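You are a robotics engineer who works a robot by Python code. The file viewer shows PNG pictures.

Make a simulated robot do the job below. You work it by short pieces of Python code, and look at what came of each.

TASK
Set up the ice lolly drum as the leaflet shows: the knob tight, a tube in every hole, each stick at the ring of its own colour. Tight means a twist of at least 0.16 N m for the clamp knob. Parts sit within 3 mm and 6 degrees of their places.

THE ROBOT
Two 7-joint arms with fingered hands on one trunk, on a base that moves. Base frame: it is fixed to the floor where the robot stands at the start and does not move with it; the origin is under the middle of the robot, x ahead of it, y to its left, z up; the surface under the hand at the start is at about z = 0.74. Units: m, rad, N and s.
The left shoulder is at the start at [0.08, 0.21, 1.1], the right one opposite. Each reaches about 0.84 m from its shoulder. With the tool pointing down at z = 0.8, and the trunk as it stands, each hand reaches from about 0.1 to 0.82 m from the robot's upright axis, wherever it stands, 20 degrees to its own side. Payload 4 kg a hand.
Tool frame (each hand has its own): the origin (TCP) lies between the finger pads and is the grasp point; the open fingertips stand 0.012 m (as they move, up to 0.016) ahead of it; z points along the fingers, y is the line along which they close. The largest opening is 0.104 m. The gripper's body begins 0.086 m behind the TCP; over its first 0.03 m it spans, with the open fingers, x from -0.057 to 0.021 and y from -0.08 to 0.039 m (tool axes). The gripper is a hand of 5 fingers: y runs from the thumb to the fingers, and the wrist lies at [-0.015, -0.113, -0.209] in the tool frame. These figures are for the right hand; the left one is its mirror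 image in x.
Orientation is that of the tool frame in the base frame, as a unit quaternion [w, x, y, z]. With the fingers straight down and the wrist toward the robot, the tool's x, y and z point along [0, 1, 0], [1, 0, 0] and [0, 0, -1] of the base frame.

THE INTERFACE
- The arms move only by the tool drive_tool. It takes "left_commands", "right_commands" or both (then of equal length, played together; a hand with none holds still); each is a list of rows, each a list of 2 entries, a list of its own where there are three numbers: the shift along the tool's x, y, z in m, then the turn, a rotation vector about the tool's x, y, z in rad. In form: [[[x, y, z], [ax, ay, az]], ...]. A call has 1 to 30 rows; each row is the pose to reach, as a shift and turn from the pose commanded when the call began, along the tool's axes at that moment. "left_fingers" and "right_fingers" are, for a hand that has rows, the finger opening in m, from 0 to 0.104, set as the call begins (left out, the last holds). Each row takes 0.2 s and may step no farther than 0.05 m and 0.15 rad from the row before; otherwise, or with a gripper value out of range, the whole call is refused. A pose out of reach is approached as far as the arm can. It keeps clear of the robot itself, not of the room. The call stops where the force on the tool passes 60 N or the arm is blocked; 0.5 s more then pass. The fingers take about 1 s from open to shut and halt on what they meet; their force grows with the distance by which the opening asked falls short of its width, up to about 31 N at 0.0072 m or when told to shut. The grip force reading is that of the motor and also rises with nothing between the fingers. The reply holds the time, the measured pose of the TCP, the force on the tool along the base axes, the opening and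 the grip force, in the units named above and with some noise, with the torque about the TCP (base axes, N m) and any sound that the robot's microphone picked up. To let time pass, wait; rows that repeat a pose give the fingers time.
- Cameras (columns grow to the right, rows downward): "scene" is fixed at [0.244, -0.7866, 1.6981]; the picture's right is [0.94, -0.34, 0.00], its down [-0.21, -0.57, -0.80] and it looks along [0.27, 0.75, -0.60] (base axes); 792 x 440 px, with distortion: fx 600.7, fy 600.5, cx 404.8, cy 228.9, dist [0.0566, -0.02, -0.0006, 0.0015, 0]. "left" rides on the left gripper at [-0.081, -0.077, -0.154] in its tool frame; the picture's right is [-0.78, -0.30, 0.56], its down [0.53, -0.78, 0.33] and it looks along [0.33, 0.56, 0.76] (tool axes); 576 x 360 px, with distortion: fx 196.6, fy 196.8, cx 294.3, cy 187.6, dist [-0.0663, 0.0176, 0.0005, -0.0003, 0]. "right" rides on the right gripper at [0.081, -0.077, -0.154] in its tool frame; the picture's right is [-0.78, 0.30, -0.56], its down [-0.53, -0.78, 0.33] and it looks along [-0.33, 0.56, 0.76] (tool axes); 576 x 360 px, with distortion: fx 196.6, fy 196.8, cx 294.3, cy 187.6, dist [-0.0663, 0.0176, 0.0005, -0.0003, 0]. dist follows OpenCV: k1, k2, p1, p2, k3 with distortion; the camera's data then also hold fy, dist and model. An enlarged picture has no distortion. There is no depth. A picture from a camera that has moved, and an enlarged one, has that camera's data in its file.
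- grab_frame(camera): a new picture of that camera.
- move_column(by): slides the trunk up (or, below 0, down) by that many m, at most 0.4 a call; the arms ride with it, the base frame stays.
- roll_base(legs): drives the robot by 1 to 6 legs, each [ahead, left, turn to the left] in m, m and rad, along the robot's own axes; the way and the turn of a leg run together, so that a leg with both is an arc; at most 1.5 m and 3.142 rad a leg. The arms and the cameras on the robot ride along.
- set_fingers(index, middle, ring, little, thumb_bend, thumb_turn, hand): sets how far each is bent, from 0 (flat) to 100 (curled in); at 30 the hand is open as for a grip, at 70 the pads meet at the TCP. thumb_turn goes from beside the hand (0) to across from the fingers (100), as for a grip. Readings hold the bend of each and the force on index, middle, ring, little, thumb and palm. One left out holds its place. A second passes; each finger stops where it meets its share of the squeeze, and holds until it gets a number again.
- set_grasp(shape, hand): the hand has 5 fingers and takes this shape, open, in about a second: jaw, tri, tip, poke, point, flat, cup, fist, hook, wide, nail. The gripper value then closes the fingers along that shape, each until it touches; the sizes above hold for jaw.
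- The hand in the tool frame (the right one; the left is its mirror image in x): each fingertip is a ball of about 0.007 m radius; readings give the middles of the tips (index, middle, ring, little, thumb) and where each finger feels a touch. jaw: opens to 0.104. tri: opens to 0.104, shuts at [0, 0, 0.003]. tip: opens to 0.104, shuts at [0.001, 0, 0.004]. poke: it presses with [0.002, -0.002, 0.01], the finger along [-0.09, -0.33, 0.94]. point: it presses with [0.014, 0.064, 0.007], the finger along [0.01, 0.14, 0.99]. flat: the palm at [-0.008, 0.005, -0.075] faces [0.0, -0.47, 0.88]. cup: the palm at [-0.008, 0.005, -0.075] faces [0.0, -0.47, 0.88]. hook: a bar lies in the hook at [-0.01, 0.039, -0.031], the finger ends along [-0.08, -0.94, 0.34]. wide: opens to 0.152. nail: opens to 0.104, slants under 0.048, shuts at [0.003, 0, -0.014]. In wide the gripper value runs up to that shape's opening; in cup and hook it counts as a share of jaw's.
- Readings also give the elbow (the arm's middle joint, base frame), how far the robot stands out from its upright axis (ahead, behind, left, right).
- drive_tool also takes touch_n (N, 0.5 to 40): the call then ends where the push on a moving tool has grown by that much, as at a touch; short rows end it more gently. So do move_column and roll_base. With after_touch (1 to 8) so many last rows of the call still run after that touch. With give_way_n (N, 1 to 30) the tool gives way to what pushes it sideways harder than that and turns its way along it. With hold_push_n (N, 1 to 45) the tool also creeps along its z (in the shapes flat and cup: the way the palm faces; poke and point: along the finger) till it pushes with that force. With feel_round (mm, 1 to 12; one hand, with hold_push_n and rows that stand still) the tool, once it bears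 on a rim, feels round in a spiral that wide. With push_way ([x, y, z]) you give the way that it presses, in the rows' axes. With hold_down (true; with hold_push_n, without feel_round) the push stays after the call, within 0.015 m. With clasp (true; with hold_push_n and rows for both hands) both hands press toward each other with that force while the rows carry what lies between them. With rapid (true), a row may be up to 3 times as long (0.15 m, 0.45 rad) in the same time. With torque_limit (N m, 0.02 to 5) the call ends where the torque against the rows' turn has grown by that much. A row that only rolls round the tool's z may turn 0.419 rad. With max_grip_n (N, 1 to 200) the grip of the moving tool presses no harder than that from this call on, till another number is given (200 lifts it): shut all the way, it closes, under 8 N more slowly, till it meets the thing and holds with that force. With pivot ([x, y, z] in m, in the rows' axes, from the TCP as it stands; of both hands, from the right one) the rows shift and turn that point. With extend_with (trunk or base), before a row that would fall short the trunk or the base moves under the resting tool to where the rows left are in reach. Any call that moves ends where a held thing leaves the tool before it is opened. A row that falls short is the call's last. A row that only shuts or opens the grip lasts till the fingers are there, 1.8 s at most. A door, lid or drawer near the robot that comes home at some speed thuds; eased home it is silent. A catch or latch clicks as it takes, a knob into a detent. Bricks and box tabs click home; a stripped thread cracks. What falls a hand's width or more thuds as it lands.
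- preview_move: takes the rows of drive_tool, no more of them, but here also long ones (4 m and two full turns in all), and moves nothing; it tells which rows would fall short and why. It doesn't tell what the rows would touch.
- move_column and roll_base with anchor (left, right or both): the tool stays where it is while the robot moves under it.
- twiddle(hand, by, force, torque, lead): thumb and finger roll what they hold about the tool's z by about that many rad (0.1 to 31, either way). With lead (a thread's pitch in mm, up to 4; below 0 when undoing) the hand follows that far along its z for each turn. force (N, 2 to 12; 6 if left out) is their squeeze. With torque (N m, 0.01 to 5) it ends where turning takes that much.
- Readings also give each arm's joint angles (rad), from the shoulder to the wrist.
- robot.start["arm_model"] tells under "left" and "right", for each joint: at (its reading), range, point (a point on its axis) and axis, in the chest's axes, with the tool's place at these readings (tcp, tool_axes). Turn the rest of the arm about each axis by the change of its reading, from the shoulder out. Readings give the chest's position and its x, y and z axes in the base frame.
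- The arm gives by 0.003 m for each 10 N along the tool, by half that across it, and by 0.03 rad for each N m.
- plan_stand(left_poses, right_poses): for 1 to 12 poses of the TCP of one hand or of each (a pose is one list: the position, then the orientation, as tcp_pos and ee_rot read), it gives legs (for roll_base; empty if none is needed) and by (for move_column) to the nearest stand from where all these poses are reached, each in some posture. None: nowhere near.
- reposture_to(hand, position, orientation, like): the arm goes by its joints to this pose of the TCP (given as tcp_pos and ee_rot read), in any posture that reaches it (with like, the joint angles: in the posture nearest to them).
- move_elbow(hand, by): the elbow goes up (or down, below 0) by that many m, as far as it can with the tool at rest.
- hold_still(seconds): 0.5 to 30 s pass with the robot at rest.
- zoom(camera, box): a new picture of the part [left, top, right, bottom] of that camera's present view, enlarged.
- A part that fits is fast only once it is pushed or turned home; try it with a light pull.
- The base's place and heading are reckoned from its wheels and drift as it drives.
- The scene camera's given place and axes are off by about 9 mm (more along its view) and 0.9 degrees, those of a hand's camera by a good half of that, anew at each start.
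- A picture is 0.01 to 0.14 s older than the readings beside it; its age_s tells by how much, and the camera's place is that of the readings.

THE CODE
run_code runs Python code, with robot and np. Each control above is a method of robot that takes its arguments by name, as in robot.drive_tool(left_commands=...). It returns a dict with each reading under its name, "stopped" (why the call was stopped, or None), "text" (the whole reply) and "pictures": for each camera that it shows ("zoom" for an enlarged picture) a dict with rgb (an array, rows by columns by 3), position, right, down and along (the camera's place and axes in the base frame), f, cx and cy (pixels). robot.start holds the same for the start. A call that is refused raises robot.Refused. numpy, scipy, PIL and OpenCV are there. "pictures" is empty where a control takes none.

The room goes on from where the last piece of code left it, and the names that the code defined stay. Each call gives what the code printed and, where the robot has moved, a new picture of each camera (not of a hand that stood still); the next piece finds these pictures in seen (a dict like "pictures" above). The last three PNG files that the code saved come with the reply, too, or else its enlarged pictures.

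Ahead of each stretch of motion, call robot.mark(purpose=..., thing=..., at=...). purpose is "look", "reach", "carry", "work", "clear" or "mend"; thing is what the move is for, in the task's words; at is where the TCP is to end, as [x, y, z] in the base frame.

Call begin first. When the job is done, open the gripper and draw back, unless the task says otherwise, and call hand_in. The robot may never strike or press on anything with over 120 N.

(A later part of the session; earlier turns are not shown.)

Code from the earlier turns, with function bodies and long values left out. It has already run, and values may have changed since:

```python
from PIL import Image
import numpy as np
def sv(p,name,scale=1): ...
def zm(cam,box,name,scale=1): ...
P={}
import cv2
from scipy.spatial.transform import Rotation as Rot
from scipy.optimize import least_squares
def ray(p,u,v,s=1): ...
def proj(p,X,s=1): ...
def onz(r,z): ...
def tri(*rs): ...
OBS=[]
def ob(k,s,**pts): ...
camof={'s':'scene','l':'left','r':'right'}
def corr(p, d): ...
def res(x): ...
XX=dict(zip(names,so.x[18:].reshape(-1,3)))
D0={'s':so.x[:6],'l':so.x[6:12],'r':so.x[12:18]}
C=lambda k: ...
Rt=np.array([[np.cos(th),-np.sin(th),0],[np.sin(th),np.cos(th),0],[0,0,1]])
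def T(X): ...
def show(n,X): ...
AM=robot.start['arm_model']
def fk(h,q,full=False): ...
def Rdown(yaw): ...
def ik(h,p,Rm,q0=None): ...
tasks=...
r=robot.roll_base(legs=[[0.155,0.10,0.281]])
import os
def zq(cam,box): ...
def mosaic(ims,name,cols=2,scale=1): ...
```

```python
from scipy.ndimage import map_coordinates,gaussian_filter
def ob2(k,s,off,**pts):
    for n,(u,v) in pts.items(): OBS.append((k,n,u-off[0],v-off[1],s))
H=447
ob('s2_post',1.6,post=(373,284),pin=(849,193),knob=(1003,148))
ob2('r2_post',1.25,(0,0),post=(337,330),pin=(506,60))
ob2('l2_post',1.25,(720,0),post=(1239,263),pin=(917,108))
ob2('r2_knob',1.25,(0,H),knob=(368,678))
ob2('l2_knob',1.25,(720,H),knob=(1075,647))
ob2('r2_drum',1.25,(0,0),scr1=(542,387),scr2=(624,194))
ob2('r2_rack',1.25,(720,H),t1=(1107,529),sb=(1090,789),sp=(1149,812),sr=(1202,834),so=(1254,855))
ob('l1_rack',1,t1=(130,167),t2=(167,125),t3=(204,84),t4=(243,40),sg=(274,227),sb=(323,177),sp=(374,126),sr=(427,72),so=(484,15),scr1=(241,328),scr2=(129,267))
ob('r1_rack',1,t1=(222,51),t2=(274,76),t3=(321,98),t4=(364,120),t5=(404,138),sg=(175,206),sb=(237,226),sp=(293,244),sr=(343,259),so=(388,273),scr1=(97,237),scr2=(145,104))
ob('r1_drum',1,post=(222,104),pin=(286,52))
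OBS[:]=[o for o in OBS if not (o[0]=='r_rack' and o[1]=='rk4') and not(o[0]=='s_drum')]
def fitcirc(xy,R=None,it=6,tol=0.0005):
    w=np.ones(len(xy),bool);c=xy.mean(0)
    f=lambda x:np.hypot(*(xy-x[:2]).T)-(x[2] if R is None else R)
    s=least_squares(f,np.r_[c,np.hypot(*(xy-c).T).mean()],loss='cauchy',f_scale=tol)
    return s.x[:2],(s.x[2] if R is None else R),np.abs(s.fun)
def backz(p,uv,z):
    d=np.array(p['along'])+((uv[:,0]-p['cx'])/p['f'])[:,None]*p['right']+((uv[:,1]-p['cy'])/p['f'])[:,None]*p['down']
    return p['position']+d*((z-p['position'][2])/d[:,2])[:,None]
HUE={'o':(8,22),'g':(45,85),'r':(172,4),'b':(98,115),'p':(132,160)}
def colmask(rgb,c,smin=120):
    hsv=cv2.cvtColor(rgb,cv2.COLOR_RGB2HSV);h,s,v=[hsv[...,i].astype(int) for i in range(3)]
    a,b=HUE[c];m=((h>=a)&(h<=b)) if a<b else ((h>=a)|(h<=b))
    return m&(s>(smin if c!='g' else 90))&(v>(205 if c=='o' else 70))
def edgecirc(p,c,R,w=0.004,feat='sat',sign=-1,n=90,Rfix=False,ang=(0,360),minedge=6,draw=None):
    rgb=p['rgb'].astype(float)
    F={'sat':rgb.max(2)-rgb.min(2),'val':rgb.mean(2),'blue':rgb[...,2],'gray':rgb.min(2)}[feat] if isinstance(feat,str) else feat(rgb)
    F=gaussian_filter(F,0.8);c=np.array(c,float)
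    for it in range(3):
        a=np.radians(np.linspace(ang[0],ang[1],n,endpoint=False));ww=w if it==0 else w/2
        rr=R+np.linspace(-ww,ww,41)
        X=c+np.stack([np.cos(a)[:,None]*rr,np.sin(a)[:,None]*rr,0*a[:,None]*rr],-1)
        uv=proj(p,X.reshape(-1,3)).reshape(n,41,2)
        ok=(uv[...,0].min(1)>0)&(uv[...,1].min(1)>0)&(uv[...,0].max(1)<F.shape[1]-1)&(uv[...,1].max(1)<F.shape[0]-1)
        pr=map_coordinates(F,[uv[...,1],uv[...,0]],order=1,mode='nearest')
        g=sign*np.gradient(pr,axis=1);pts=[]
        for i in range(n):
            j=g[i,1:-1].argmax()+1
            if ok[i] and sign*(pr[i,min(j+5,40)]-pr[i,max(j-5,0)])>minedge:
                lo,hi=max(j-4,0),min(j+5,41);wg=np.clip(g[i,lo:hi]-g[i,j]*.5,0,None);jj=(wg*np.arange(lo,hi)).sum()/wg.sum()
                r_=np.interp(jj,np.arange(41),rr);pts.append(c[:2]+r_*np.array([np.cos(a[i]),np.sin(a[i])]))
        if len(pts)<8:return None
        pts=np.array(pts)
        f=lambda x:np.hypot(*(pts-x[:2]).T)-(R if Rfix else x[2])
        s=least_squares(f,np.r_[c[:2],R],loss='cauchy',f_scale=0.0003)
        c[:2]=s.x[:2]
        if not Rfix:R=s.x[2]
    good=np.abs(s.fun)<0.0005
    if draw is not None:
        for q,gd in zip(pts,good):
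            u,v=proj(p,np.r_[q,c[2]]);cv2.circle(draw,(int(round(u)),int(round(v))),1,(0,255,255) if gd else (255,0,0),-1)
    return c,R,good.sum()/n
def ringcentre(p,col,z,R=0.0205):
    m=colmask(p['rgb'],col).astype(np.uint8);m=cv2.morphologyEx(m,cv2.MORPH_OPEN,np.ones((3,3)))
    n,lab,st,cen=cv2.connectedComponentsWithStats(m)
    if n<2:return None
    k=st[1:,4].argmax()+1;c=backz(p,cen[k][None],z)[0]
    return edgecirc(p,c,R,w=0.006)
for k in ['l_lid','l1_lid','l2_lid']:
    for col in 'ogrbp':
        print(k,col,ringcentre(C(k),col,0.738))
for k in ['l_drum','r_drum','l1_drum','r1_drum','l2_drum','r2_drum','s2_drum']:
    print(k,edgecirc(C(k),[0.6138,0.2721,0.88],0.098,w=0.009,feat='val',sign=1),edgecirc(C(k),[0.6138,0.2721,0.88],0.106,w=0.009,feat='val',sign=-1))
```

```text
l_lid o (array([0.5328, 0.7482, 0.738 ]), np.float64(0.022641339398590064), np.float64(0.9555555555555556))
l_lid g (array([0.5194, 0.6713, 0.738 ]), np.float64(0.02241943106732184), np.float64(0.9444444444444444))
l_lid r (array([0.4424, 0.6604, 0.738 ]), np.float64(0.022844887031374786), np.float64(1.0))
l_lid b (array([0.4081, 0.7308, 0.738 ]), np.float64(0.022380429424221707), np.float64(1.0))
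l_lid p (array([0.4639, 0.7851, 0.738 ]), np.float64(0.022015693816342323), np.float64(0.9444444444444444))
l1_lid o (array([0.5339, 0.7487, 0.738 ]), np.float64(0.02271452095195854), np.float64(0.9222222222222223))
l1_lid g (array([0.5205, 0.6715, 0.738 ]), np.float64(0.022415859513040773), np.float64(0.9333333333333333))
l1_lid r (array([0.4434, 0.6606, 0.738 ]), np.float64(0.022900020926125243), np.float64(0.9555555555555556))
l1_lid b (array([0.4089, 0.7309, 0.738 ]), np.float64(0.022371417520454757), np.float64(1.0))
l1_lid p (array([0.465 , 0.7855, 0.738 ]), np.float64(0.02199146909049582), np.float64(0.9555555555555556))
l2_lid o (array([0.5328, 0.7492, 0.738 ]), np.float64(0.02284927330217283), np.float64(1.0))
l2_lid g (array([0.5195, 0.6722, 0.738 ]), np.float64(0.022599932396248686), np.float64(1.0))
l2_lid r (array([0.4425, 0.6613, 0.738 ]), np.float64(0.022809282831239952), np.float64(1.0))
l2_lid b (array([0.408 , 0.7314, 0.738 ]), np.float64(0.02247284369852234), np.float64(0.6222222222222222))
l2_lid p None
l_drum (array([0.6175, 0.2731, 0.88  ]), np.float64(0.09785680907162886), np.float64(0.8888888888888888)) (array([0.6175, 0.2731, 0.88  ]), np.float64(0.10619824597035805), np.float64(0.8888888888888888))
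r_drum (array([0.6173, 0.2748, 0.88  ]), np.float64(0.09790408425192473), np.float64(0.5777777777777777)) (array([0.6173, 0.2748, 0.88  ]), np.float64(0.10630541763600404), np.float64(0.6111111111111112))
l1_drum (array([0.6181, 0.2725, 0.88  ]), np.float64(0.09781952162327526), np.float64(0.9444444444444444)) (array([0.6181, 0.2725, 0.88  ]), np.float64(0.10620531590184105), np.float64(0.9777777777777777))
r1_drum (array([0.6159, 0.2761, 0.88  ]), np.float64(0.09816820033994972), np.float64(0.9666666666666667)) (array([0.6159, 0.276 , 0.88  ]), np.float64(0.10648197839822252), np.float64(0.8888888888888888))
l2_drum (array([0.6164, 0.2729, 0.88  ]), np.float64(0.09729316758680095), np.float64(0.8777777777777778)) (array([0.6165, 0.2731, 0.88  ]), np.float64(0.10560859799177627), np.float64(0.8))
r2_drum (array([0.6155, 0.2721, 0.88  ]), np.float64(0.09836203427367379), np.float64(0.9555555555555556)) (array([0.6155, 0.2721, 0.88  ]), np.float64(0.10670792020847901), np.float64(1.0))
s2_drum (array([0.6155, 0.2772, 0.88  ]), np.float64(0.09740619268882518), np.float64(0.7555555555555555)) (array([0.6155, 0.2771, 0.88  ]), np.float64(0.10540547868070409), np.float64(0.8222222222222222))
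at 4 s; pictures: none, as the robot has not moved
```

```python
CIRC=[]
def addcirc(k,cn,rn,p,fit,ang=(0,360)):
    c,R,g=fit;a=np.radians(np.linspace(ang[0],ang[1],8,endpoint=False))
    CIRC.append((k,cn,rn,proj(p,c+R*np.stack([np.cos(a),np.sin(a),0*a],1))))
for k in ['l_lid','l1_lid','l2_lid']:
    for col in 'ogrbp':
        f=ringcentre(C(k),col,0.738)
        if f is not None and f[2]>0.6: addcirc(k,'l'+col,'ring',C(k),f)
for k in ['l_drum','r_drum','l1_drum','r1_drum','l2_drum','r2_drum','s2_drum']:
    addcirc(k,'rim','rin',C(k),edgecirc(C(k),[0.616,0.273,0.88],0.098,w=0.006,feat='val',sign=1))
    addcirc(k,'rim','rout',C(k),edgecirc(C(k),[0.616,0.273,0.88],0.106,w=0.006,feat='val',sign=-1))
f=edgecirc(C('s_lid'),XX['lb'],0.0225,w=0.005);print(f);addcirc('s_lid','lb','ring',C('s_lid'),f)
OBS[:]=[o for o in OBS if o[1]!='lb']
RAD={'ring':0.0225,'rin':0.098,'rout':0.106}
XX.update(rim=np.array([0.616,0.273,0.88]),knob=np.array([0.8,0.469,0.77]),sr=np.array([0.671,-0.112,0.861]),so=np.array([0.686,-0.165,0.861]),
 lo=np.array([0.5328,0.7492,0.738]),lg=np.array([0.5195,0.6722,0.738]),lr=np.array([0.4425,0.6613,0.738]),lp=np.array([0.4639,0.7851,0.738]))
grp=lambda k:k.split('_')[0]
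PRE={'l','r','l1','r1'}
LEVEL=[['t1','t2','t3','t4','t5'],['sg','sb','sp','sr','so'],['rk2','rk3','rk5'],['rk1','rk7'],['scr1','scr2'],['lo','lg','lr','lb','lp']]
AXIS=[['rim','post']]
EXTRA=lambda X:[(X['lb'][2]-X['scr1'][2]-0.001)/0.003]
def odo(p,o):
    Rz=Rot.from_rotvec([0,0,o[2]]).as_matrix();q=dict(p);c=np.array([0.14,0.12,0])
    q['position']=Rz@(p['position']-c)+c+[o[0],o[1],0]
    for a in('right','down','along'):q[a]=Rz@p[a]
    return q
CAL={'D':{k:v.copy() for k,v in D0.items()},'odo':np.zeros(3),'G':{}}
def bundle(verbose=True):
    cnt={}
    for o in OBS:cnt.setdefault(o[1],set()).add(grp(o[0]))
    for o in CIRC:cnt.setdefault(o[1],set()).update({grp(o[0]),'c'})
    nm=sorted(n for n in cnt if len(cnt[n])>1 and n in XX);rn=sorted(RAD)
    gs=sorted({grp(o[0]) for o in OBS+CIRC if o[0][0]!='s'})
    keys=sorted({o[0] for o in OBS+CIRC})
    slim={k:{a:b for a,b in P[k].items() if a!='rgb'} for k in keys}
    def unpack(x):
        D={'s':x[:6],'l':x[6:12],'r':x[12:18]};o=x[18:21];i=21
        G=dict(zip(gs,x[i:i+6*len(gs)].reshape(-1,6)));i+=6*len(gs)
        Rr=dict(zip(rn,x[i:i+len(rn)]));i+=len(rn)
        return D,o,G,Rr,dict(zip(nm,x[i:].reshape(-1,3)))
    cache={}
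    def cam(k,D,o,G):
        d=D[k[0]]+G.get(grp(k),0);key=(k,d.tobytes(),o.tobytes() if grp(k) in PRE else 0)
        if key not in cache:
            if len(cache)>5000:cache.clear()
            q=corr(slim[k],d);cache[key]=odo(q,o) if grp(k) in PRE else q
        return cache[key]
    def res(x):
        D,o,G,Rr,X=unpack(x);cs={k:cam(k,D,o,G) for k in keys};r=[]
        for k,n,u,v,s in OBS:
            if n in X:r.append((proj(cs[k],X[n],s)-[u,v])/(s*0.9))
        for k,cn,rr,uv in CIRC:
            r.append((np.hypot(*(backz(cs[k],uv,X[cn][2])-X[cn])[:,:2].T)-Rr[rr])/0.0004)
        r+=[x[:3]/0.007,x[3:6]/0.009,x[6:9]/0.003,x[9:12]/0.006,x[12:15]/0.003,x[15:18]/0.006,o/[0.004,0.004,0.006]]
        for g in gs:r+=[G[g][:3]/0.0004,G[g][3:]/0.0012]
        for g in LEVEL:
            zz=np.array([X[n][2] for n in g if n in X]);r.append((zz-zz.mean())/0.0002)
        for a,b in AXIS:r.append((X[a]-X[b])[:2]/0.0002)
        r.append(np.array(EXTRA(X)))
        return np.concatenate(r)
    x0=np.r_[CAL['D']['s'],CAL['D']['l'],CAL['D']['r'],CAL['odo'],np.concatenate([CAL['G'].get(g,np.zeros(6)) for g in gs]),[RAD[n] for n in rn],np.concatenate([XX[n] for n in nm])]
    s=least_squares(res,x0,loss='soft_l1',x_scale=0.001,max_nfev=25)
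    D,o,G,Rr,X=unpack(s.x);CAL.update(D=D,odo=o,G=G);RAD.update(Rr);XX.update(X)
    if verbose:
        print('cost',s.cost,'n',len(s.fun));print(D,o,Rr)
        cov=np.linalg.pinv(s.jac.T@s.jac);sd=np.sqrt(np.diag(cov));print('sd',sd[:21])
        i=0
        for k,n,u,v,sc in OBS:
            if n in X:
                if np.abs(s.fun[i:i+2]).max()>2.5:print('outlier',k,n,s.fun[i:i+2])
                i+=2
        for g in gs:print(g,G[g])
    return nm
def C(k):
    q=corr(P[k],CAL['D'][k[0]]+CAL['G'].get(grp(k),0))
    return odo(q,CAL['odo']) if grp(k) in PRE else q
import time;t0=time.time()
nm=bundle();print(time.time()-t0)
O=XX['rim']*[1,1,0]
for n in nm:show(n,XX[n])
```

```text
(array([0.4077, 0.7324, 0.7355]), np.float64(0.022771348040602723), np.float64(1.0))
cost 81.76698951366012 n 488
{'s': array([-0.0004,  0.0022, -0.0011,  0.0035, -0.0074,  0.0006]), 'l': array([ 0.    ,  0.0037, -0.0045, -0.0141,  0.0018,  0.0072]), 'r': array([ 0.0007, -0.0044,  0.0064,  0.0025,  0.0042,  0.0057])} [ 0.     -0.0008  0.0005] {'rin': np.float64(0.09710462391820521), 'ring': np.float64(0.022575133097723337), 'rout': np.float64(0.10533929274677463)}
sd [0.0053 0.0039 0.0054 0.0015 0.0036 0.0029 0.0026 0.0033 0.0045 0.0028 0.002  0.0035 0.0026 0.0032 0.0044 0.0027 0.0022 0.0035 0.0014 0.0016 0.0014]
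outlier r_rack rk3 [ 2.161  -6.6994]
l [ 0.0002 -0.0001  0.0002 -0.0002 -0.0009  0.0004]
l1 [-0.0001  0.0008  0.0002 -0.0006 -0.0001  0.0003]
l2 [-0.0001 -0.0002 -0.001   0.0006  0.0013 -0.0006]
r [ 0.0003  0.0001 -0.0016 -0.0001 -0.0005  0.0006]
r1 [ 0.0001 -0.0002  0.0002  0.0007  0.0011 -0.0003]
r2 [-0.0005  0.      0.0003 -0.0005 -0.0003 -0.0001]
7.431452512741089
knob [0.8099 0.4859 0.7572] table frame [0.2458 0.1519 0.7572]
lb [0.4089 0.7306 0.7376] table frame [-0.0722  0.4976  0.7376]
lg [0.5203 0.6713 0.7376] table frame [0.0186 0.4099 0.7376]
lo [0.5338 0.7483 0.7377] table frame [0.0527 0.4802 0.7377]
lp [0.4649 0.7852 0.7376] table frame [-0.0034  0.5346  0.7376]
lr [0.4432 0.6604 0.7377] table frame [-0.0586  0.4206  0.7377]
pin [0.7003 0.2959 0.8948] table frame [ 0.0881 -0.0006  0.8948]
post [0.6154 0.272  0.9143] table frame [-0.0001 -0.0001  0.9143]
rim [0.6155 0.2722 0.8833] table frame [0.     0.     0.8833]
rk1 [0.5924 0.0722 0.8285] table frame [-0.0773 -0.1859  0.8285]
rk2 [0.807  0.1335 0.8572] table frame [ 0.1459 -0.1862  0.8572]
rk3 [0.7559 0.1189 0.8572] table frame [ 0.0928 -0.1861  0.8572]
rk5 [ 0.8362 -0.16    0.8572] table frame [ 0.0931 -0.4763  0.8572]
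rk7 [ 0.6723 -0.2068  0.8285] table frame [-0.0774 -0.4761  0.8285]
sb [ 0.6423 -0.0074  0.8607] table frame [-0.0513 -0.2762  0.8607]
scr1 [0.6144 0.0914 0.7371] table frame [-0.0508 -0.1735  0.7371]
scr2 [0.7767 0.1381 0.7371] table frame [ 0.1181 -0.1733  0.7371]
sg [0.6273 0.0457 0.8607] table frame [-0.0511 -0.221   0.8607]
so [ 0.6875 -0.1661  0.8607] table frame [-0.0516 -0.4412  0.8607]
sp [ 0.6573 -0.0604  0.8607] table frame [-0.0514 -0.3312  0.8607]
sr [ 0.6725 -0.1129  0.8607] table frame [-0.0513 -0.3858  0.8607]
t1 [0.7918 0.093  0.8718] table frame [ 0.1201 -0.2208  0.8718]
t2 [0.8067 0.0398 0.8718] table frame [ 0.1198 -0.2761  0.8718]
t3 [ 0.8215 -0.0127  0.8718] table frame [ 0.1196 -0.3307  0.8718]
t4 [ 0.8364 -0.0654  0.8717] table frame [ 0.1194 -0.3854  0.8717]
t5 [ 0.8519 -0.1184  0.8717] table frame [ 0.1196 -0.4406  0.8717]
at 4 s; pictures: none, as the robot has not moved
```

```python
OBS[:]=[o for o in OBS if not (o[0]=='r_rack' and o[1]=='rk3')]
LC=np.mean([XX['l'+c] for c in 'ogrbp'],0);print('lid centre',LC)
for c in 'ogrbp':
    d=XX['l'+c]-LC;print(c,np.hypot(*d[:2]),np.degrees(np.arctan2(d[1],d[0])))
for k in ['l_lid','l1_lid']:
    print(k,'small',edgecirc(C(k),[0.5155,0.7975,LC[2]],0.0045,w=0.003,feat='val',sign=1,n=40),'edge',edgecirc(C(k),LC,0.105,w=0.004,feat='blue',sign=-1))
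    for z in (0.753,0.755,0.757): print(z,edgecirc(C(k),[LC[0],LC[1],z],0.008,w=0.003,feat='val',sign=1,n=40))
    print('hole',edgecirc(C(k),XX['lr'],0.0105,w=0.003,feat='blue',sign=1,n=40))
robot.mark(purpose='reach',thing='lid',at=[LC[0],LC[1],0.752])
r=robot.set_grasp(shape='tri',hand='left')
print(r['left_fingertips'],r['left_bend'],r['left_gripper_width'])
zm('scene',[230,0,370,110],'a.png',1.6)
```

```text
lid centre [0.4742 0.7192 0.7376]
o 0.06629550674410736 26.073381717384173
g 0.06645208754129926 -46.04956165689383
r 0.06646742398331307 -117.79667005813738
b 0.0663191787993079 170.04380061455703
p 0.06669355144312826 98.0610730560126
l_lid small (array([0.5155, 0.7973, 0.7376]), np.float64(0.004084567858638109), np.float64(0.875)) edge (array([0.4742, 0.7189, 0.7376]), np.float64(0.10568678325255831), np.float64(0.8888888888888888))
0.753 (array([0.475 , 0.7218, 0.753 ]), np.float64(0.008276918020997004), np.float64(0.9))
0.755 (array([0.4745, 0.7196, 0.755 ]), np.float64(0.008228301353798274), np.float64(0.9))
0.757 (array([0.474 , 0.7174, 0.757 ]), np.float64(0.00821066904432277), np.float64(0.875))
hole (array([0.4432, 0.6601, 0.7377]), np.float64(0.010989282604310358), np.float64(0.975))
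l1_lid small (array([0.5157, 0.7974, 0.7376]), np.float64(0.003931596594783887), np.float64(0.85)) edge (array([0.4743, 0.7189, 0.7376]), np.float64(0.105714482395821), np.float64(0.8111111111111111))
0.753 (array([0.4749, 0.7212, 0.753 ]), np.float64(0.008303347132238256), np.float64(0.875))
0.755 (array([0.4744, 0.7194, 0.755 ]), np.float64(0.008264826313571578), np.float64(0.875))
0.757 (array([0.474 , 0.7176, 0.757 ]), np.float64(0.008238153121851123), np.float64(0.875))
hole (array([0.4429, 0.6601, 0.7377]), np.float64(0.010715166577675342), np.float64(0.85))
[[-0.008, 0.0585, 0.003], [0.0088, 0.059, 0.0042], [0.0249, -0.007, -0.0529], [0.0366, -0.0085, -0.0569], [0.0007, -0.0609, 0.0024]] [31.0, 30.0, 93.0, 93.0, 30.0, 97.0] 0.1021
at 5 s; pictures: scene, a.png
```

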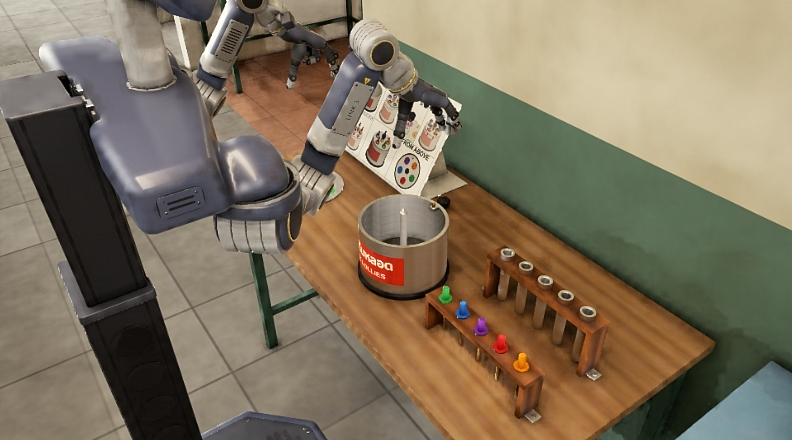

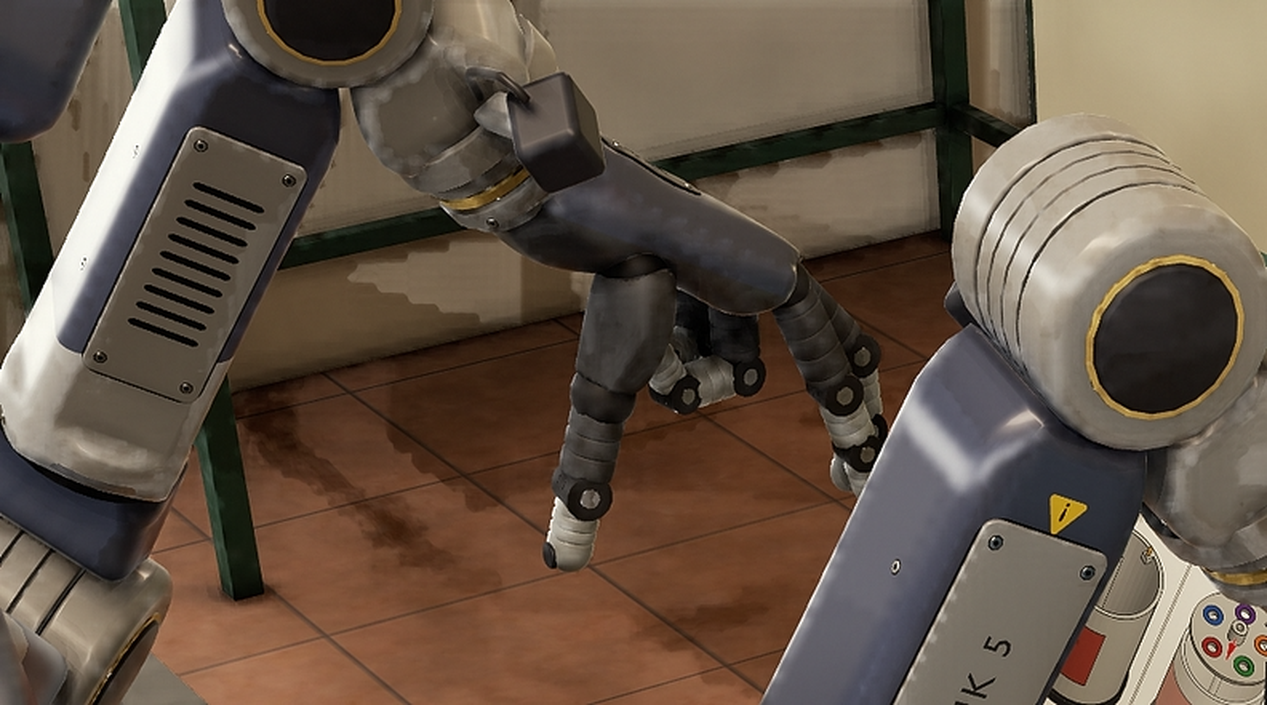

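```python
def q2R(q):return Rot.from_quat([q[1],q[2],q[3],q[0]]).as_matrix()
def R2q(Rm):
    q=Rot.from_matrix(Rm).as_quat();return [float(q[3]),float(q[0]),float(q[1]),float(q[2])]
def pose(r,h):return np.array(r[h+'_tcp_pos']),q2R(r[h+'_ee_rot'])
def yawof(Rm):return np.degrees(np.arctan2(Rm[1,1],Rm[0,1]))
RD=lambda deg:Rdown(np.radians(deg))
W=lambda x,y,z:O+Rt@np.array([x,y,0])+[0,0,z]
LAST=r
CMD={h:(pose(r,h)[0],RD(yawof(pose(r,h)[1]))) for h in('left','right')}
def curve(pts,blend):
    pts=[np.array(p,float) for p in pts];out=[pts[0]]
    for i in range(1,len(pts)-1):
        a,b,c=pts[i-1],pts[i],pts[i+1];bl=blend[i-1] if hasattr(blend,'__len__') else blend
        la,lc=np.linalg.norm(b-a),np.linalg.norm(c-b)
        d1=min(bl,la*(0.5 if i>1 else 1));d2=min(bl,lc*(0.5 if i<len(pts)-2 else 1))
        p0=b+(a-b)/la*d1;p2=b+(c-b)/lc*d2
        for t in np.linspace(0,1,15):out.append((1-t)**2*p0+2*t*(1-t)*b+t*t*p2)
    out.append(pts[-1]);out=np.array(out)
    s=np.r_[0,np.cumsum(np.linalg.norm(np.diff(out,axis=0),axis=1))]
    return out,s
def prof(n,a0=2,a1=3):
    v=np.array([min(1,(i+1)/(a0+1),(n-i)/(a1+1)) for i in range(n)]);return np.cumsum(v)/v.sum()
def plan(h,pts,Rm=None,blend=0.06,vmax=0.042,wmax=0.12,n=None,turn=(0,1),a0=2,a1=3):
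    p0,R0=CMD[h];Rm=R0 if Rm is None else Rm
    out,s=curve([p0]+list(pts),blend);L=s[-1];rv=Rot.from_matrix(R0.T@Rm).as_rotvec();ang=np.linalg.norm(rv)
    def mk(n):
        f=prof(n,a0,a1);pp=np.stack([np.interp(f*L,s,out[:,i]) for i in range(3)],1) if L>1e-9 else np.tile(p0,(n,1))
        g=np.clip((f-turn[0])/(turn[1]-turn[0]),0,1);return f,pp,g
    if n is None:
        for n in range(1,31):
            f,pp,g=mk(n)
            if np.diff(np.r_[0,f]).max()*L<=vmax and np.diff(np.r_[0,g]).max()*ang<=wmax:break
    f,pp,g=mk(n)
    return [[[float(a) for a in R0.T@(p-p0)],[float(a) for a in rv*gi]] for p,gi in zip(pp,g)],(np.array(pts[-1],float),Rm)
def brief(r,hs):
    print('t',r['t'],'stopped',r['stopped'])
    for h in hs:
        p,Rm=pose(r,h);print(h,p,'yaw %.2f'%yawof(Rm),'z',Rm[:,2],'err',p-CMD[h][0],'F',r[h+'_contact_force'],'M',r[h+'_moment'],'w',r[h+'_gripper_width'],'g',r[h+'_gripper_force'],'ff',r[h+'_finger forces'])
    for l in r['text'].split('\n'):
        if not(l.startswith(('t:','left_','right_','trunk','robot x','stands','chest'))):print('  >',l)
def run(plans,fingers={},quiet=False,**kw):
    global LAST
    a={h+'_commands':p[0] for h,p in plans.items()};a.update({h+'_fingers':w for h,w in fingers.items()})
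    r=robot.drive_tool(**a,**kw);LAST=r
    for h,p in plans.items():
        CMD[h]=p[1]
        if r['stopped'] or 'hold_push_n' in kw: CMD[h]=(pose(r,h)[0],p[1][1])
    if not quiet:brief(r,plans)
    return r
def prev(plans):
    r=robot.preview_move(**{h+'_commands':p[0] for h,p in plans.items()});print(r['text'])
LC=np.array([0.4743,0.7191,0.7376])
pl=plan('left',[LC+[0,0,0.22],LC+[0,0,0.075]],RD(38),blend=0.12)
pr=plan('right',[W(0.03,-0.27,1.06)],RD(40),n=len(pl[0]))
print(len(pl[0]));prev({'left':pl,'right':pr})
print(robot.zoom(camera='left',box=[200,100,400,260]).keys())
```

```text
12
every row is in reach
left fingertips at the last pose, as now bent (base frame): [[0.524, 0.746, 0.809], [0.514, 0.76, 0.808], [0.453, 0.731, 0.865], [0.444, 0.74, 0.869], [0.426, 0.68, 0.81]]
right fingertips at the last pose, as now bent (base frame): [[0.759, 0.061, 1.057], [0.77, 0.048, 1.056], [0.781, 0.035, 1.06], [0.79, 0.023, 1.079], [0.673, -0.019, 1.058]]
dict_keys(['stopped', 'text', '2.18 times; it has an f, cx and cy of its own', 'pictures'])
at 5 s; pictures: scene, 040_zoom.png
```

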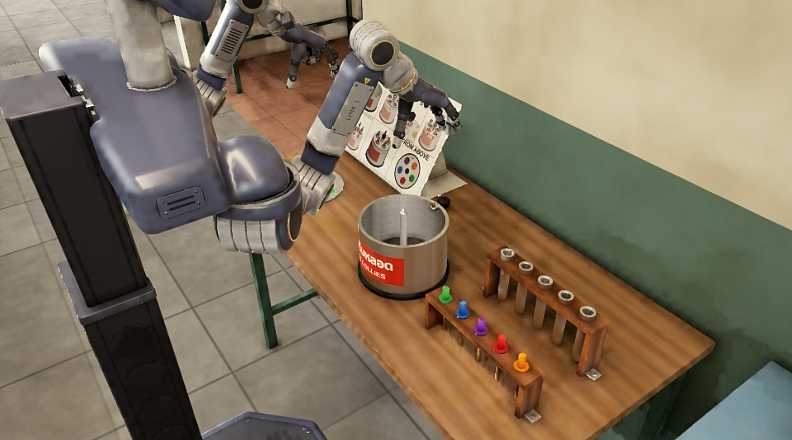

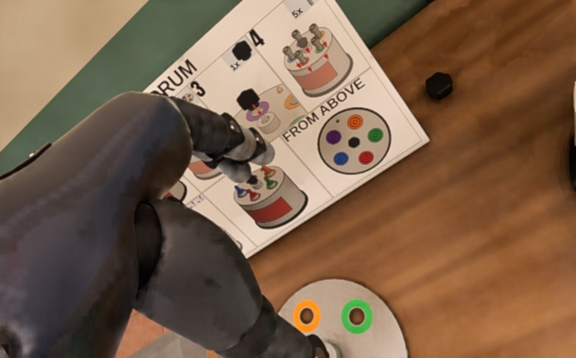

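```python
robot.mark(purpose='reach',thing='lid',at=[float(a) for a in LC+[0,0,0.075]])
r=run({'left':pl,'right':pr},{'left':0.06})
print(r['left_fingertips'],r['left_joint angles'],r['right_joint angles'],r['left_elbow'],r['right_elbow'],r['chest position'])
```

```text
t 8.5 stopped None
left [0.4737 0.7186 0.8116] yaw 38.05 z [-0.0018 -0.0036 -1.    ] err [-0.0006 -0.0005 -0.001 ] F [-0.1, 0.7, 0.4] M [0.01, 0.01, 0.01] w 0.0606 g 0.0 ff [0.0, 0.1, 0.0, 0.0, 0.0, 0.0]
right [0.7191 0.0168 1.0618] yaw 39.59 z [-0.0044 -0.0046 -1.    ] err [ 0.0004 -0.0041  0.0018] F [0.1, -0.3, -0.3] M [-0.02, 0.0, -0.04] w 0.1038 g 0.0 ff [0.0, 0.0, 0.1, 0.0, 0.0, 0.0]
  > left joints allow a turn about the tool's z of: [1.92, -2.618]
  > right joints allow a turn about the tool's z of: [3.142, -1.92]
[[-0.0085, 0.0372, 0.0043], [0.0093, 0.0366, 0.0035], [0.0251, -0.0069, -0.0547], [0.0363, -0.0081, -0.0607], [0.0, -0.0381, 0.0027]] [1.442, 0.654, -1.145, 1.478, 0.52, -1.108, 0.133] [-0.504, 1.52, 1.253, 1.676, -0.883, -1.827, -1.379] [0.1182, 0.5154, 0.9542] [0.4746, 0.1647, 1.1756] [0.1435, 0.1227, 1.1974]
at 8 s; pictures: scene, right, left
```

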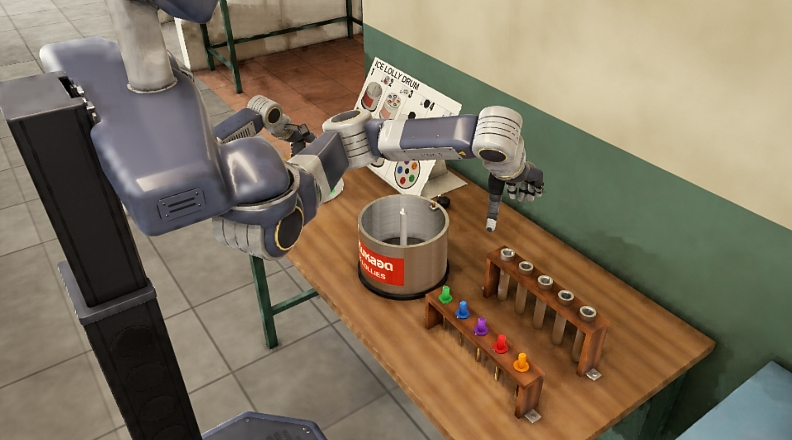

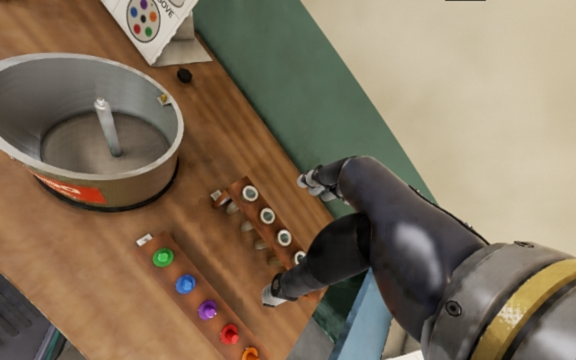

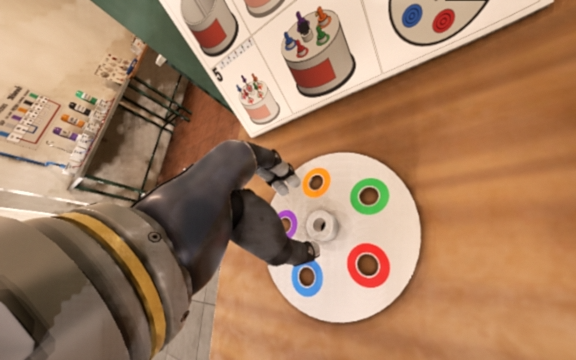

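```python
def boxfor(cam,pts,pad=6,minw=0):
    p=robot.grab_frame(camera=cam)['pictures'][cam];q=corr(p,CAL['D'][cam[0]])
    uv=proj(q,np.atleast_2d(pts));lo=uv.min(0)-pad;hi=uv.max(0)+pad
    Hh,Ww=p['rgb'].shape[:2];c=(lo+hi)/2;w=max(hi[0]-lo[0],(hi[1]-lo[1])*Ww/Hh,minw,Ww/6);hh=w*Hh/Ww
    w=min(w,Ww);hh=min(hh,Hh)
    l=np.clip(c[0]-w/2,0,Ww-w);t=np.clip(c[1]-hh/2,0,Hh-hh)
    return [l,t,l+w,t+hh]
def circ3(c,R,n=12):
    a=np.linspace(0,2*np.pi,n,endpoint=False);return np.array(c)+R*np.stack([np.cos(a),np.sin(a),0*a],1)
def snap(k,pts,pad=6):
    cam=camof[k[0]];P[k]=zq(cam,boxfor(cam,pts,pad));return C(k)
p=snap('l3_lid',circ3(LC,0.1));im=p['rgb'].copy()
for col in 'ogrb':
    f=edgecirc(p,XX['l'+col],0.0225,w=0.005,draw=im);print(col,f,f[0]-XX['l'+col])
    if f[2]>0.6:addcirc('l3_lid','l'+col,'ring',p,f)
p=snap('l3_hub',circ3(LC+[0,0,0.017],0.03));im2=p['rgb'].copy()
print('bore',edgecirc(p,LC+[0,0,0.0178],0.0082,w=0.003,feat='val',sign=1,n=40))
p=snap('r3_drum',circ3(XX['rim'],0.105));im3=p['rgb'].copy()
f=edgecirc(p,XX['rim'],0.097,w=0.005,feat='val',sign=1,draw=im3);print(f);addcirc('r3_drum','rim','rin',p,f)
f=edgecirc(p,XX['rim'],0.1053,w=0.005,feat='val',sign=-1,draw=im3);print(f);addcirc('r3_drum','rim','rout',p,f)
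p=snap('r3_t',[XX['t1'],XX['t4']],12);im4=p['rgb'].copy()
for t in ['t1','t2','t3']:
    f=edgecirc(p,XX[t],0.0138,w=0.003,feat='blue',sign=-1,draw=im4,n=40);print(t,f,f[0]-XX[t])
p=snap('r3_s',[XX['sg'],XX['sr']],16)
p=snap('r3_post',[XX['post'],XX['pin'],XX['knob']],10)
mosaic([im,im2,im3,im4],'a.png',2,1.25)
mosaic([P['r3_s']['rgb'],P['r3_post']['rgb']],'b.png',2,1.25)
```

```text
o (array([0.5356, 0.7505, 0.7377]), np.float64(0.022915659667297836), np.float64(0.9888888888888889)) [0.0019 0.0022 0.    ]
g (array([0.5221, 0.6732, 0.7376]), np.float64(0.02272357063044428), np.float64(1.0)) [0.0018 0.0018 0.    ]
r (array([0.4445, 0.6622, 0.7377]), np.float64(0.023015262629699277), np.float64(1.0)) [0.0013 0.0018 0.    ]
b (array([0.4099, 0.7328, 0.7376]), np.float64(0.02270995480758998), np.float64(0.7555555555555555)) [0.001  0.0022 0.    ]
bore (array([0.4755, 0.7211, 0.7554]), np.float64(0.008500928413343035), np.float64(0.75))
(array([0.6169, 0.2755, 0.8833]), np.float64(0.09728948543054014), np.float64(0.4222222222222222))
(array([0.6169, 0.2755, 0.8833]), np.float64(0.10536386001726764), np.float64(0.7888888888888889))
t1 (array([0.7914, 0.095 , 0.8718]), np.float64(0.013063933217356901), np.float64(0.525)) [-0.0004  0.0019  0.    ]
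t2 (array([0.8066, 0.0416, 0.8718]), np.float64(0.013054062524269914), np.float64(0.5)) [-0.0001  0.0018  0.    ]
t3 (array([ 0.8217, -0.0113,  0.8718]), np.float64(0.013012461055660476), np.float64(0.525)) [0.0002 0.0014 0.    ]
at 8 s; pictures: a.png, b.png
```

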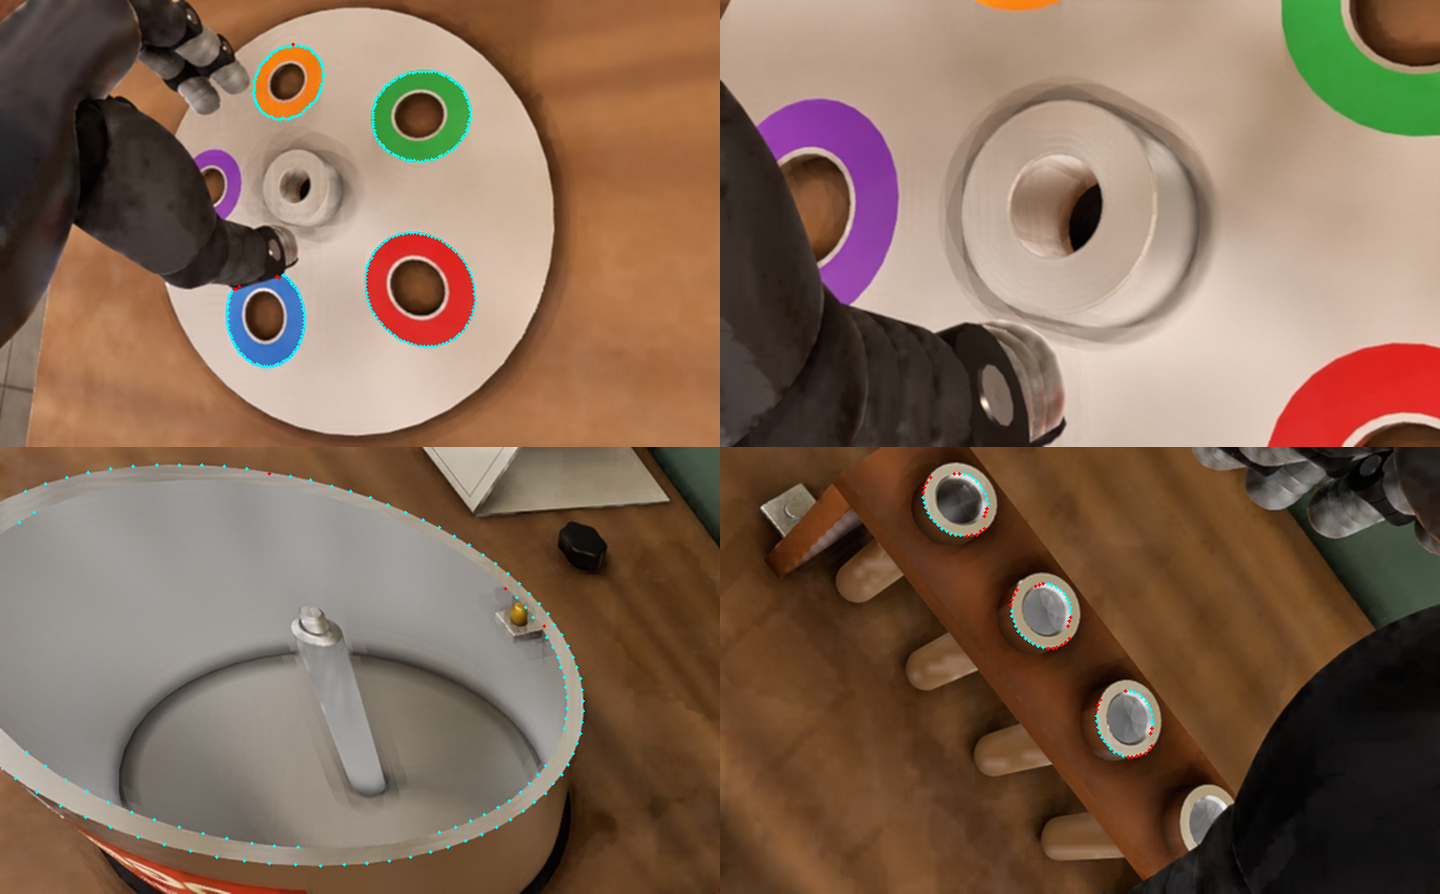

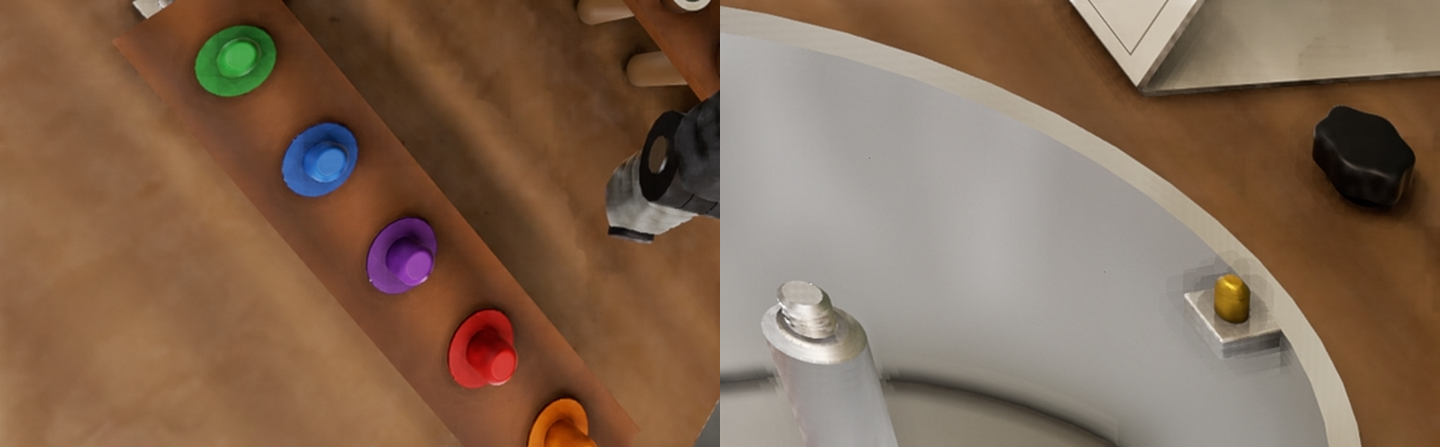

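```python
ob2('r3_t',1.25,(720,H),t1=(960,499),t2=(1045,611),t3=(1128,718),scr2=(791,509))
ob2('r3_s',1.25,(0,0),sg=(239,56),sb=(330,163),sp=(416,268),sr=(501,368))
ob2('r3_post',1.25,(720,0),post=(801,293),pin=(1229,280),knob=(1362,139))
nm=bundle()
O=XX['rim']*[1,1,0]
for n in nm:show(n,XX[n])
LC=np.mean([XX['l'+c] for c in 'ogrbp'],0);print('lid centre',LC)
p=C('l3_hub')
for z in (0.754,0.756,0.758):
    print(z,[onz(ray(p,u-720,v,1.25),z) for u,v in [(1055,206),(1062,100),(1055,313),(962,210),(1157,205)]])
```

```text
cost 86.7550843696857 n 568
{'s': array([-0.004 , -0.0004,  0.0051,  0.0045, -0.0082, -0.0001]), 'l': array([-0.0025,  0.0072, -0.0062, -0.0146,  0.0012,  0.0065]), 'r': array([-0.0028, -0.0048,  0.0026,  0.0038,  0.0041,  0.0055])} [ 0.0001 -0.0004 -0.    ] {'rin': np.float64(0.09672062316877585), 'ring': np.float64(0.02250580416357797), 'rout': np.float64(0.10490141880975493)}
sd [0.0031 0.0034 0.0038 0.0012 0.0018 0.0019 0.0024 0.0022 0.003  0.0018 0.0016 0.0021 0.0025 0.002  0.0029 0.0017 0.0016 0.002  0.0012 0.0012 0.0012]
outlier l2_post post [-2.7481 -1.1831]
l [ 0.0001 -0.0002  0.     -0.0002 -0.0012  0.0004]
l1 [-0.0001  0.0008  0.0003 -0.0007 -0.      0.0003]
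l2 [-0.0002 -0.0004 -0.0006  0.0011  0.0011 -0.0006]
l3 [ 0.0001  0.0002  0.     -0.0003  0.0002  0.0001]
r [ 0.0004  0.0001 -0.002  -0.0002 -0.0004  0.0007]
r1 [ 0.0001 -0.0002  0.0001  0.0005  0.0009 -0.0004]
r2 [-0.0004 -0.0002  0.0002 -0.0004 -0.0001 -0.    ]
r3 [-0.0001  0.0002  0.0001  0.0003 -0.0001 -0.    ]
knob [0.805  0.4887 0.7613] table frame [0.2444 0.1515 0.7613]
lb [0.4058 0.732  0.7417] table frame [-0.0723  0.4954  0.7417]
lg [0.5168 0.6731 0.7416] table frame [0.0182 0.4082 0.7416]
lo [0.5301 0.7497 0.7417] table frame [0.0521 0.4781 0.7417]
lp [0.4615 0.7864 0.7416] table frame [-0.0037  0.5323  0.7416]
lr [0.4401 0.6621 0.7417] table frame [-0.0586  0.4188  0.7417]
pin [0.6961 0.2995 0.898 ] table frame [ 0.0876 -0.0004  0.898 ]
post [0.6118 0.2756 0.9172] table frame [-0.0001 -0.0001  0.9172]
rim [0.6118 0.2758 0.8864] table frame [0.     0.     0.8864]
rk1 [0.5889 0.0766 0.8318] table frame [-0.0769 -0.1852  0.8318]
rk2 [0.8024 0.1377 0.8608] table frame [ 0.1451 -0.1853  0.8608]
rk3 [0.7525 0.1232 0.8608] table frame [ 0.0932 -0.1854  0.8608]
rk5 [ 0.8316 -0.1545  0.8608] table frame [ 0.0927 -0.4742  0.8608]
rk7 [ 0.6687 -0.2011  0.8318] table frame [-0.0768 -0.4741  0.8318]
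sb [ 0.6388 -0.0026  0.8639] table frame [-0.0508 -0.2751  0.8639]
scr1 [0.6109 0.0958 0.741 ] table frame [-0.0505 -0.1727  0.741 ]
scr2 [0.7723 0.1424 0.741 ] table frame [ 0.1175 -0.1724  0.741 ]
sg [0.6238 0.0502 0.8639] table frame [-0.0507 -0.2201  0.8639]
so [ 0.6838 -0.1607  0.8639] table frame [-0.0511 -0.4394  0.8639]
sp [ 0.6535 -0.0554  0.8639] table frame [-0.0512 -0.3298  0.8639]
sr [ 0.6686 -0.1079  0.8639] table frame [-0.0512 -0.3845  0.8639]
t1 [0.7875 0.0973 0.875 ] table frame [ 0.1197 -0.22    0.875 ]
t2 [0.8023 0.0442 0.875 ] table frame [ 0.1193 -0.2751  0.875 ]
t3 [ 0.8173 -0.0081  0.875 ] table frame [ 0.1193 -0.3295  0.875 ]
t4 [ 0.8319 -0.0603  0.8749] table frame [ 0.1189 -0.3837  0.8749]
t5 [ 0.8473 -0.113   0.875 ] table frame [ 0.1192 -0.4386  0.875 ]
lid centre [0.4709 0.7207 0.7417]
0.754 [array([0.4712, 0.7234, 0.754 ]), array([0.4894, 0.7264, 0.754 ]), array([0.454 , 0.7192, 0.754 ]), array([0.4673, 0.7413, 0.754 ]), array([0.4746, 0.7052, 0.754 ])]
0.756 [array([0.4711, 0.7223, 0.756 ]), array([0.489 , 0.7253, 0.756 ]), array([0.454 , 0.7182, 0.756 ]), array([0.4672, 0.7401, 0.756 ]), array([0.4744, 0.7042, 0.756 ])]
0.758 [array([0.4709, 0.7212, 0.758 ]), array([0.4887, 0.7242, 0.758 ]), array([0.454 , 0.7171, 0.758 ]), array([0.4671, 0.7388, 0.758 ]), array([0.4743, 0.7033, 0.758 ])]
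at 8 s; pictures: none, as the robot has not moved
```

```python
def tipsw(r,h):
    p,Rm=pose(r,h);return p+np.array(r[h+'_fingertips'])@Rm.T
def drawball(im,p,X,rad,col=(0,255,0),s=1):
    d=X-p['position'];d/=np.linalg.norm(d);a=np.cross(d,[0.3,0.2,1]);a/=np.linalg.norm(a);b=np.cross(d,a)
    t=np.linspace(0,2*np.pi,40);uv=proj(p,X+rad*(np.cos(t)[:,None]*a+np.sin(t)[:,None]*b),s)
    cv2.polylines(im,[np.round(uv*8).astype(np.int32)],True,col,1,cv2.LINE_AA,3)
ims=[]
for k,h in (('l3','left'),('r3','right')):
    tp=tipsw(LAST,h)
    for nme,idx in (('f',[0,1]),('t',[4])):
        p=snap(k+'_tip'+nme,tp[idx],14);im=np.array(Image.fromarray(p['rgb']).resize((720,447),Image.LANCZOS))
        for i in idx:drawball(im,p,tp[i],0.007,s=1.25)
        ims.append(im)
mosaic(ims,'a.png',2)
ims=[]
tp=tipsw(LAST,'right');p=snap('s3_tip',tp,14);im=np.array(Image.fromarray(p['rgb']).resize((1267,705),Image.LANCZOS))
for i in range(5):drawball(im,p,tp[i],0.007,s=1.6)
Image.fromarray(im).save('b.png')
```

```text
at 8 s; pictures: a.png, b.png
```

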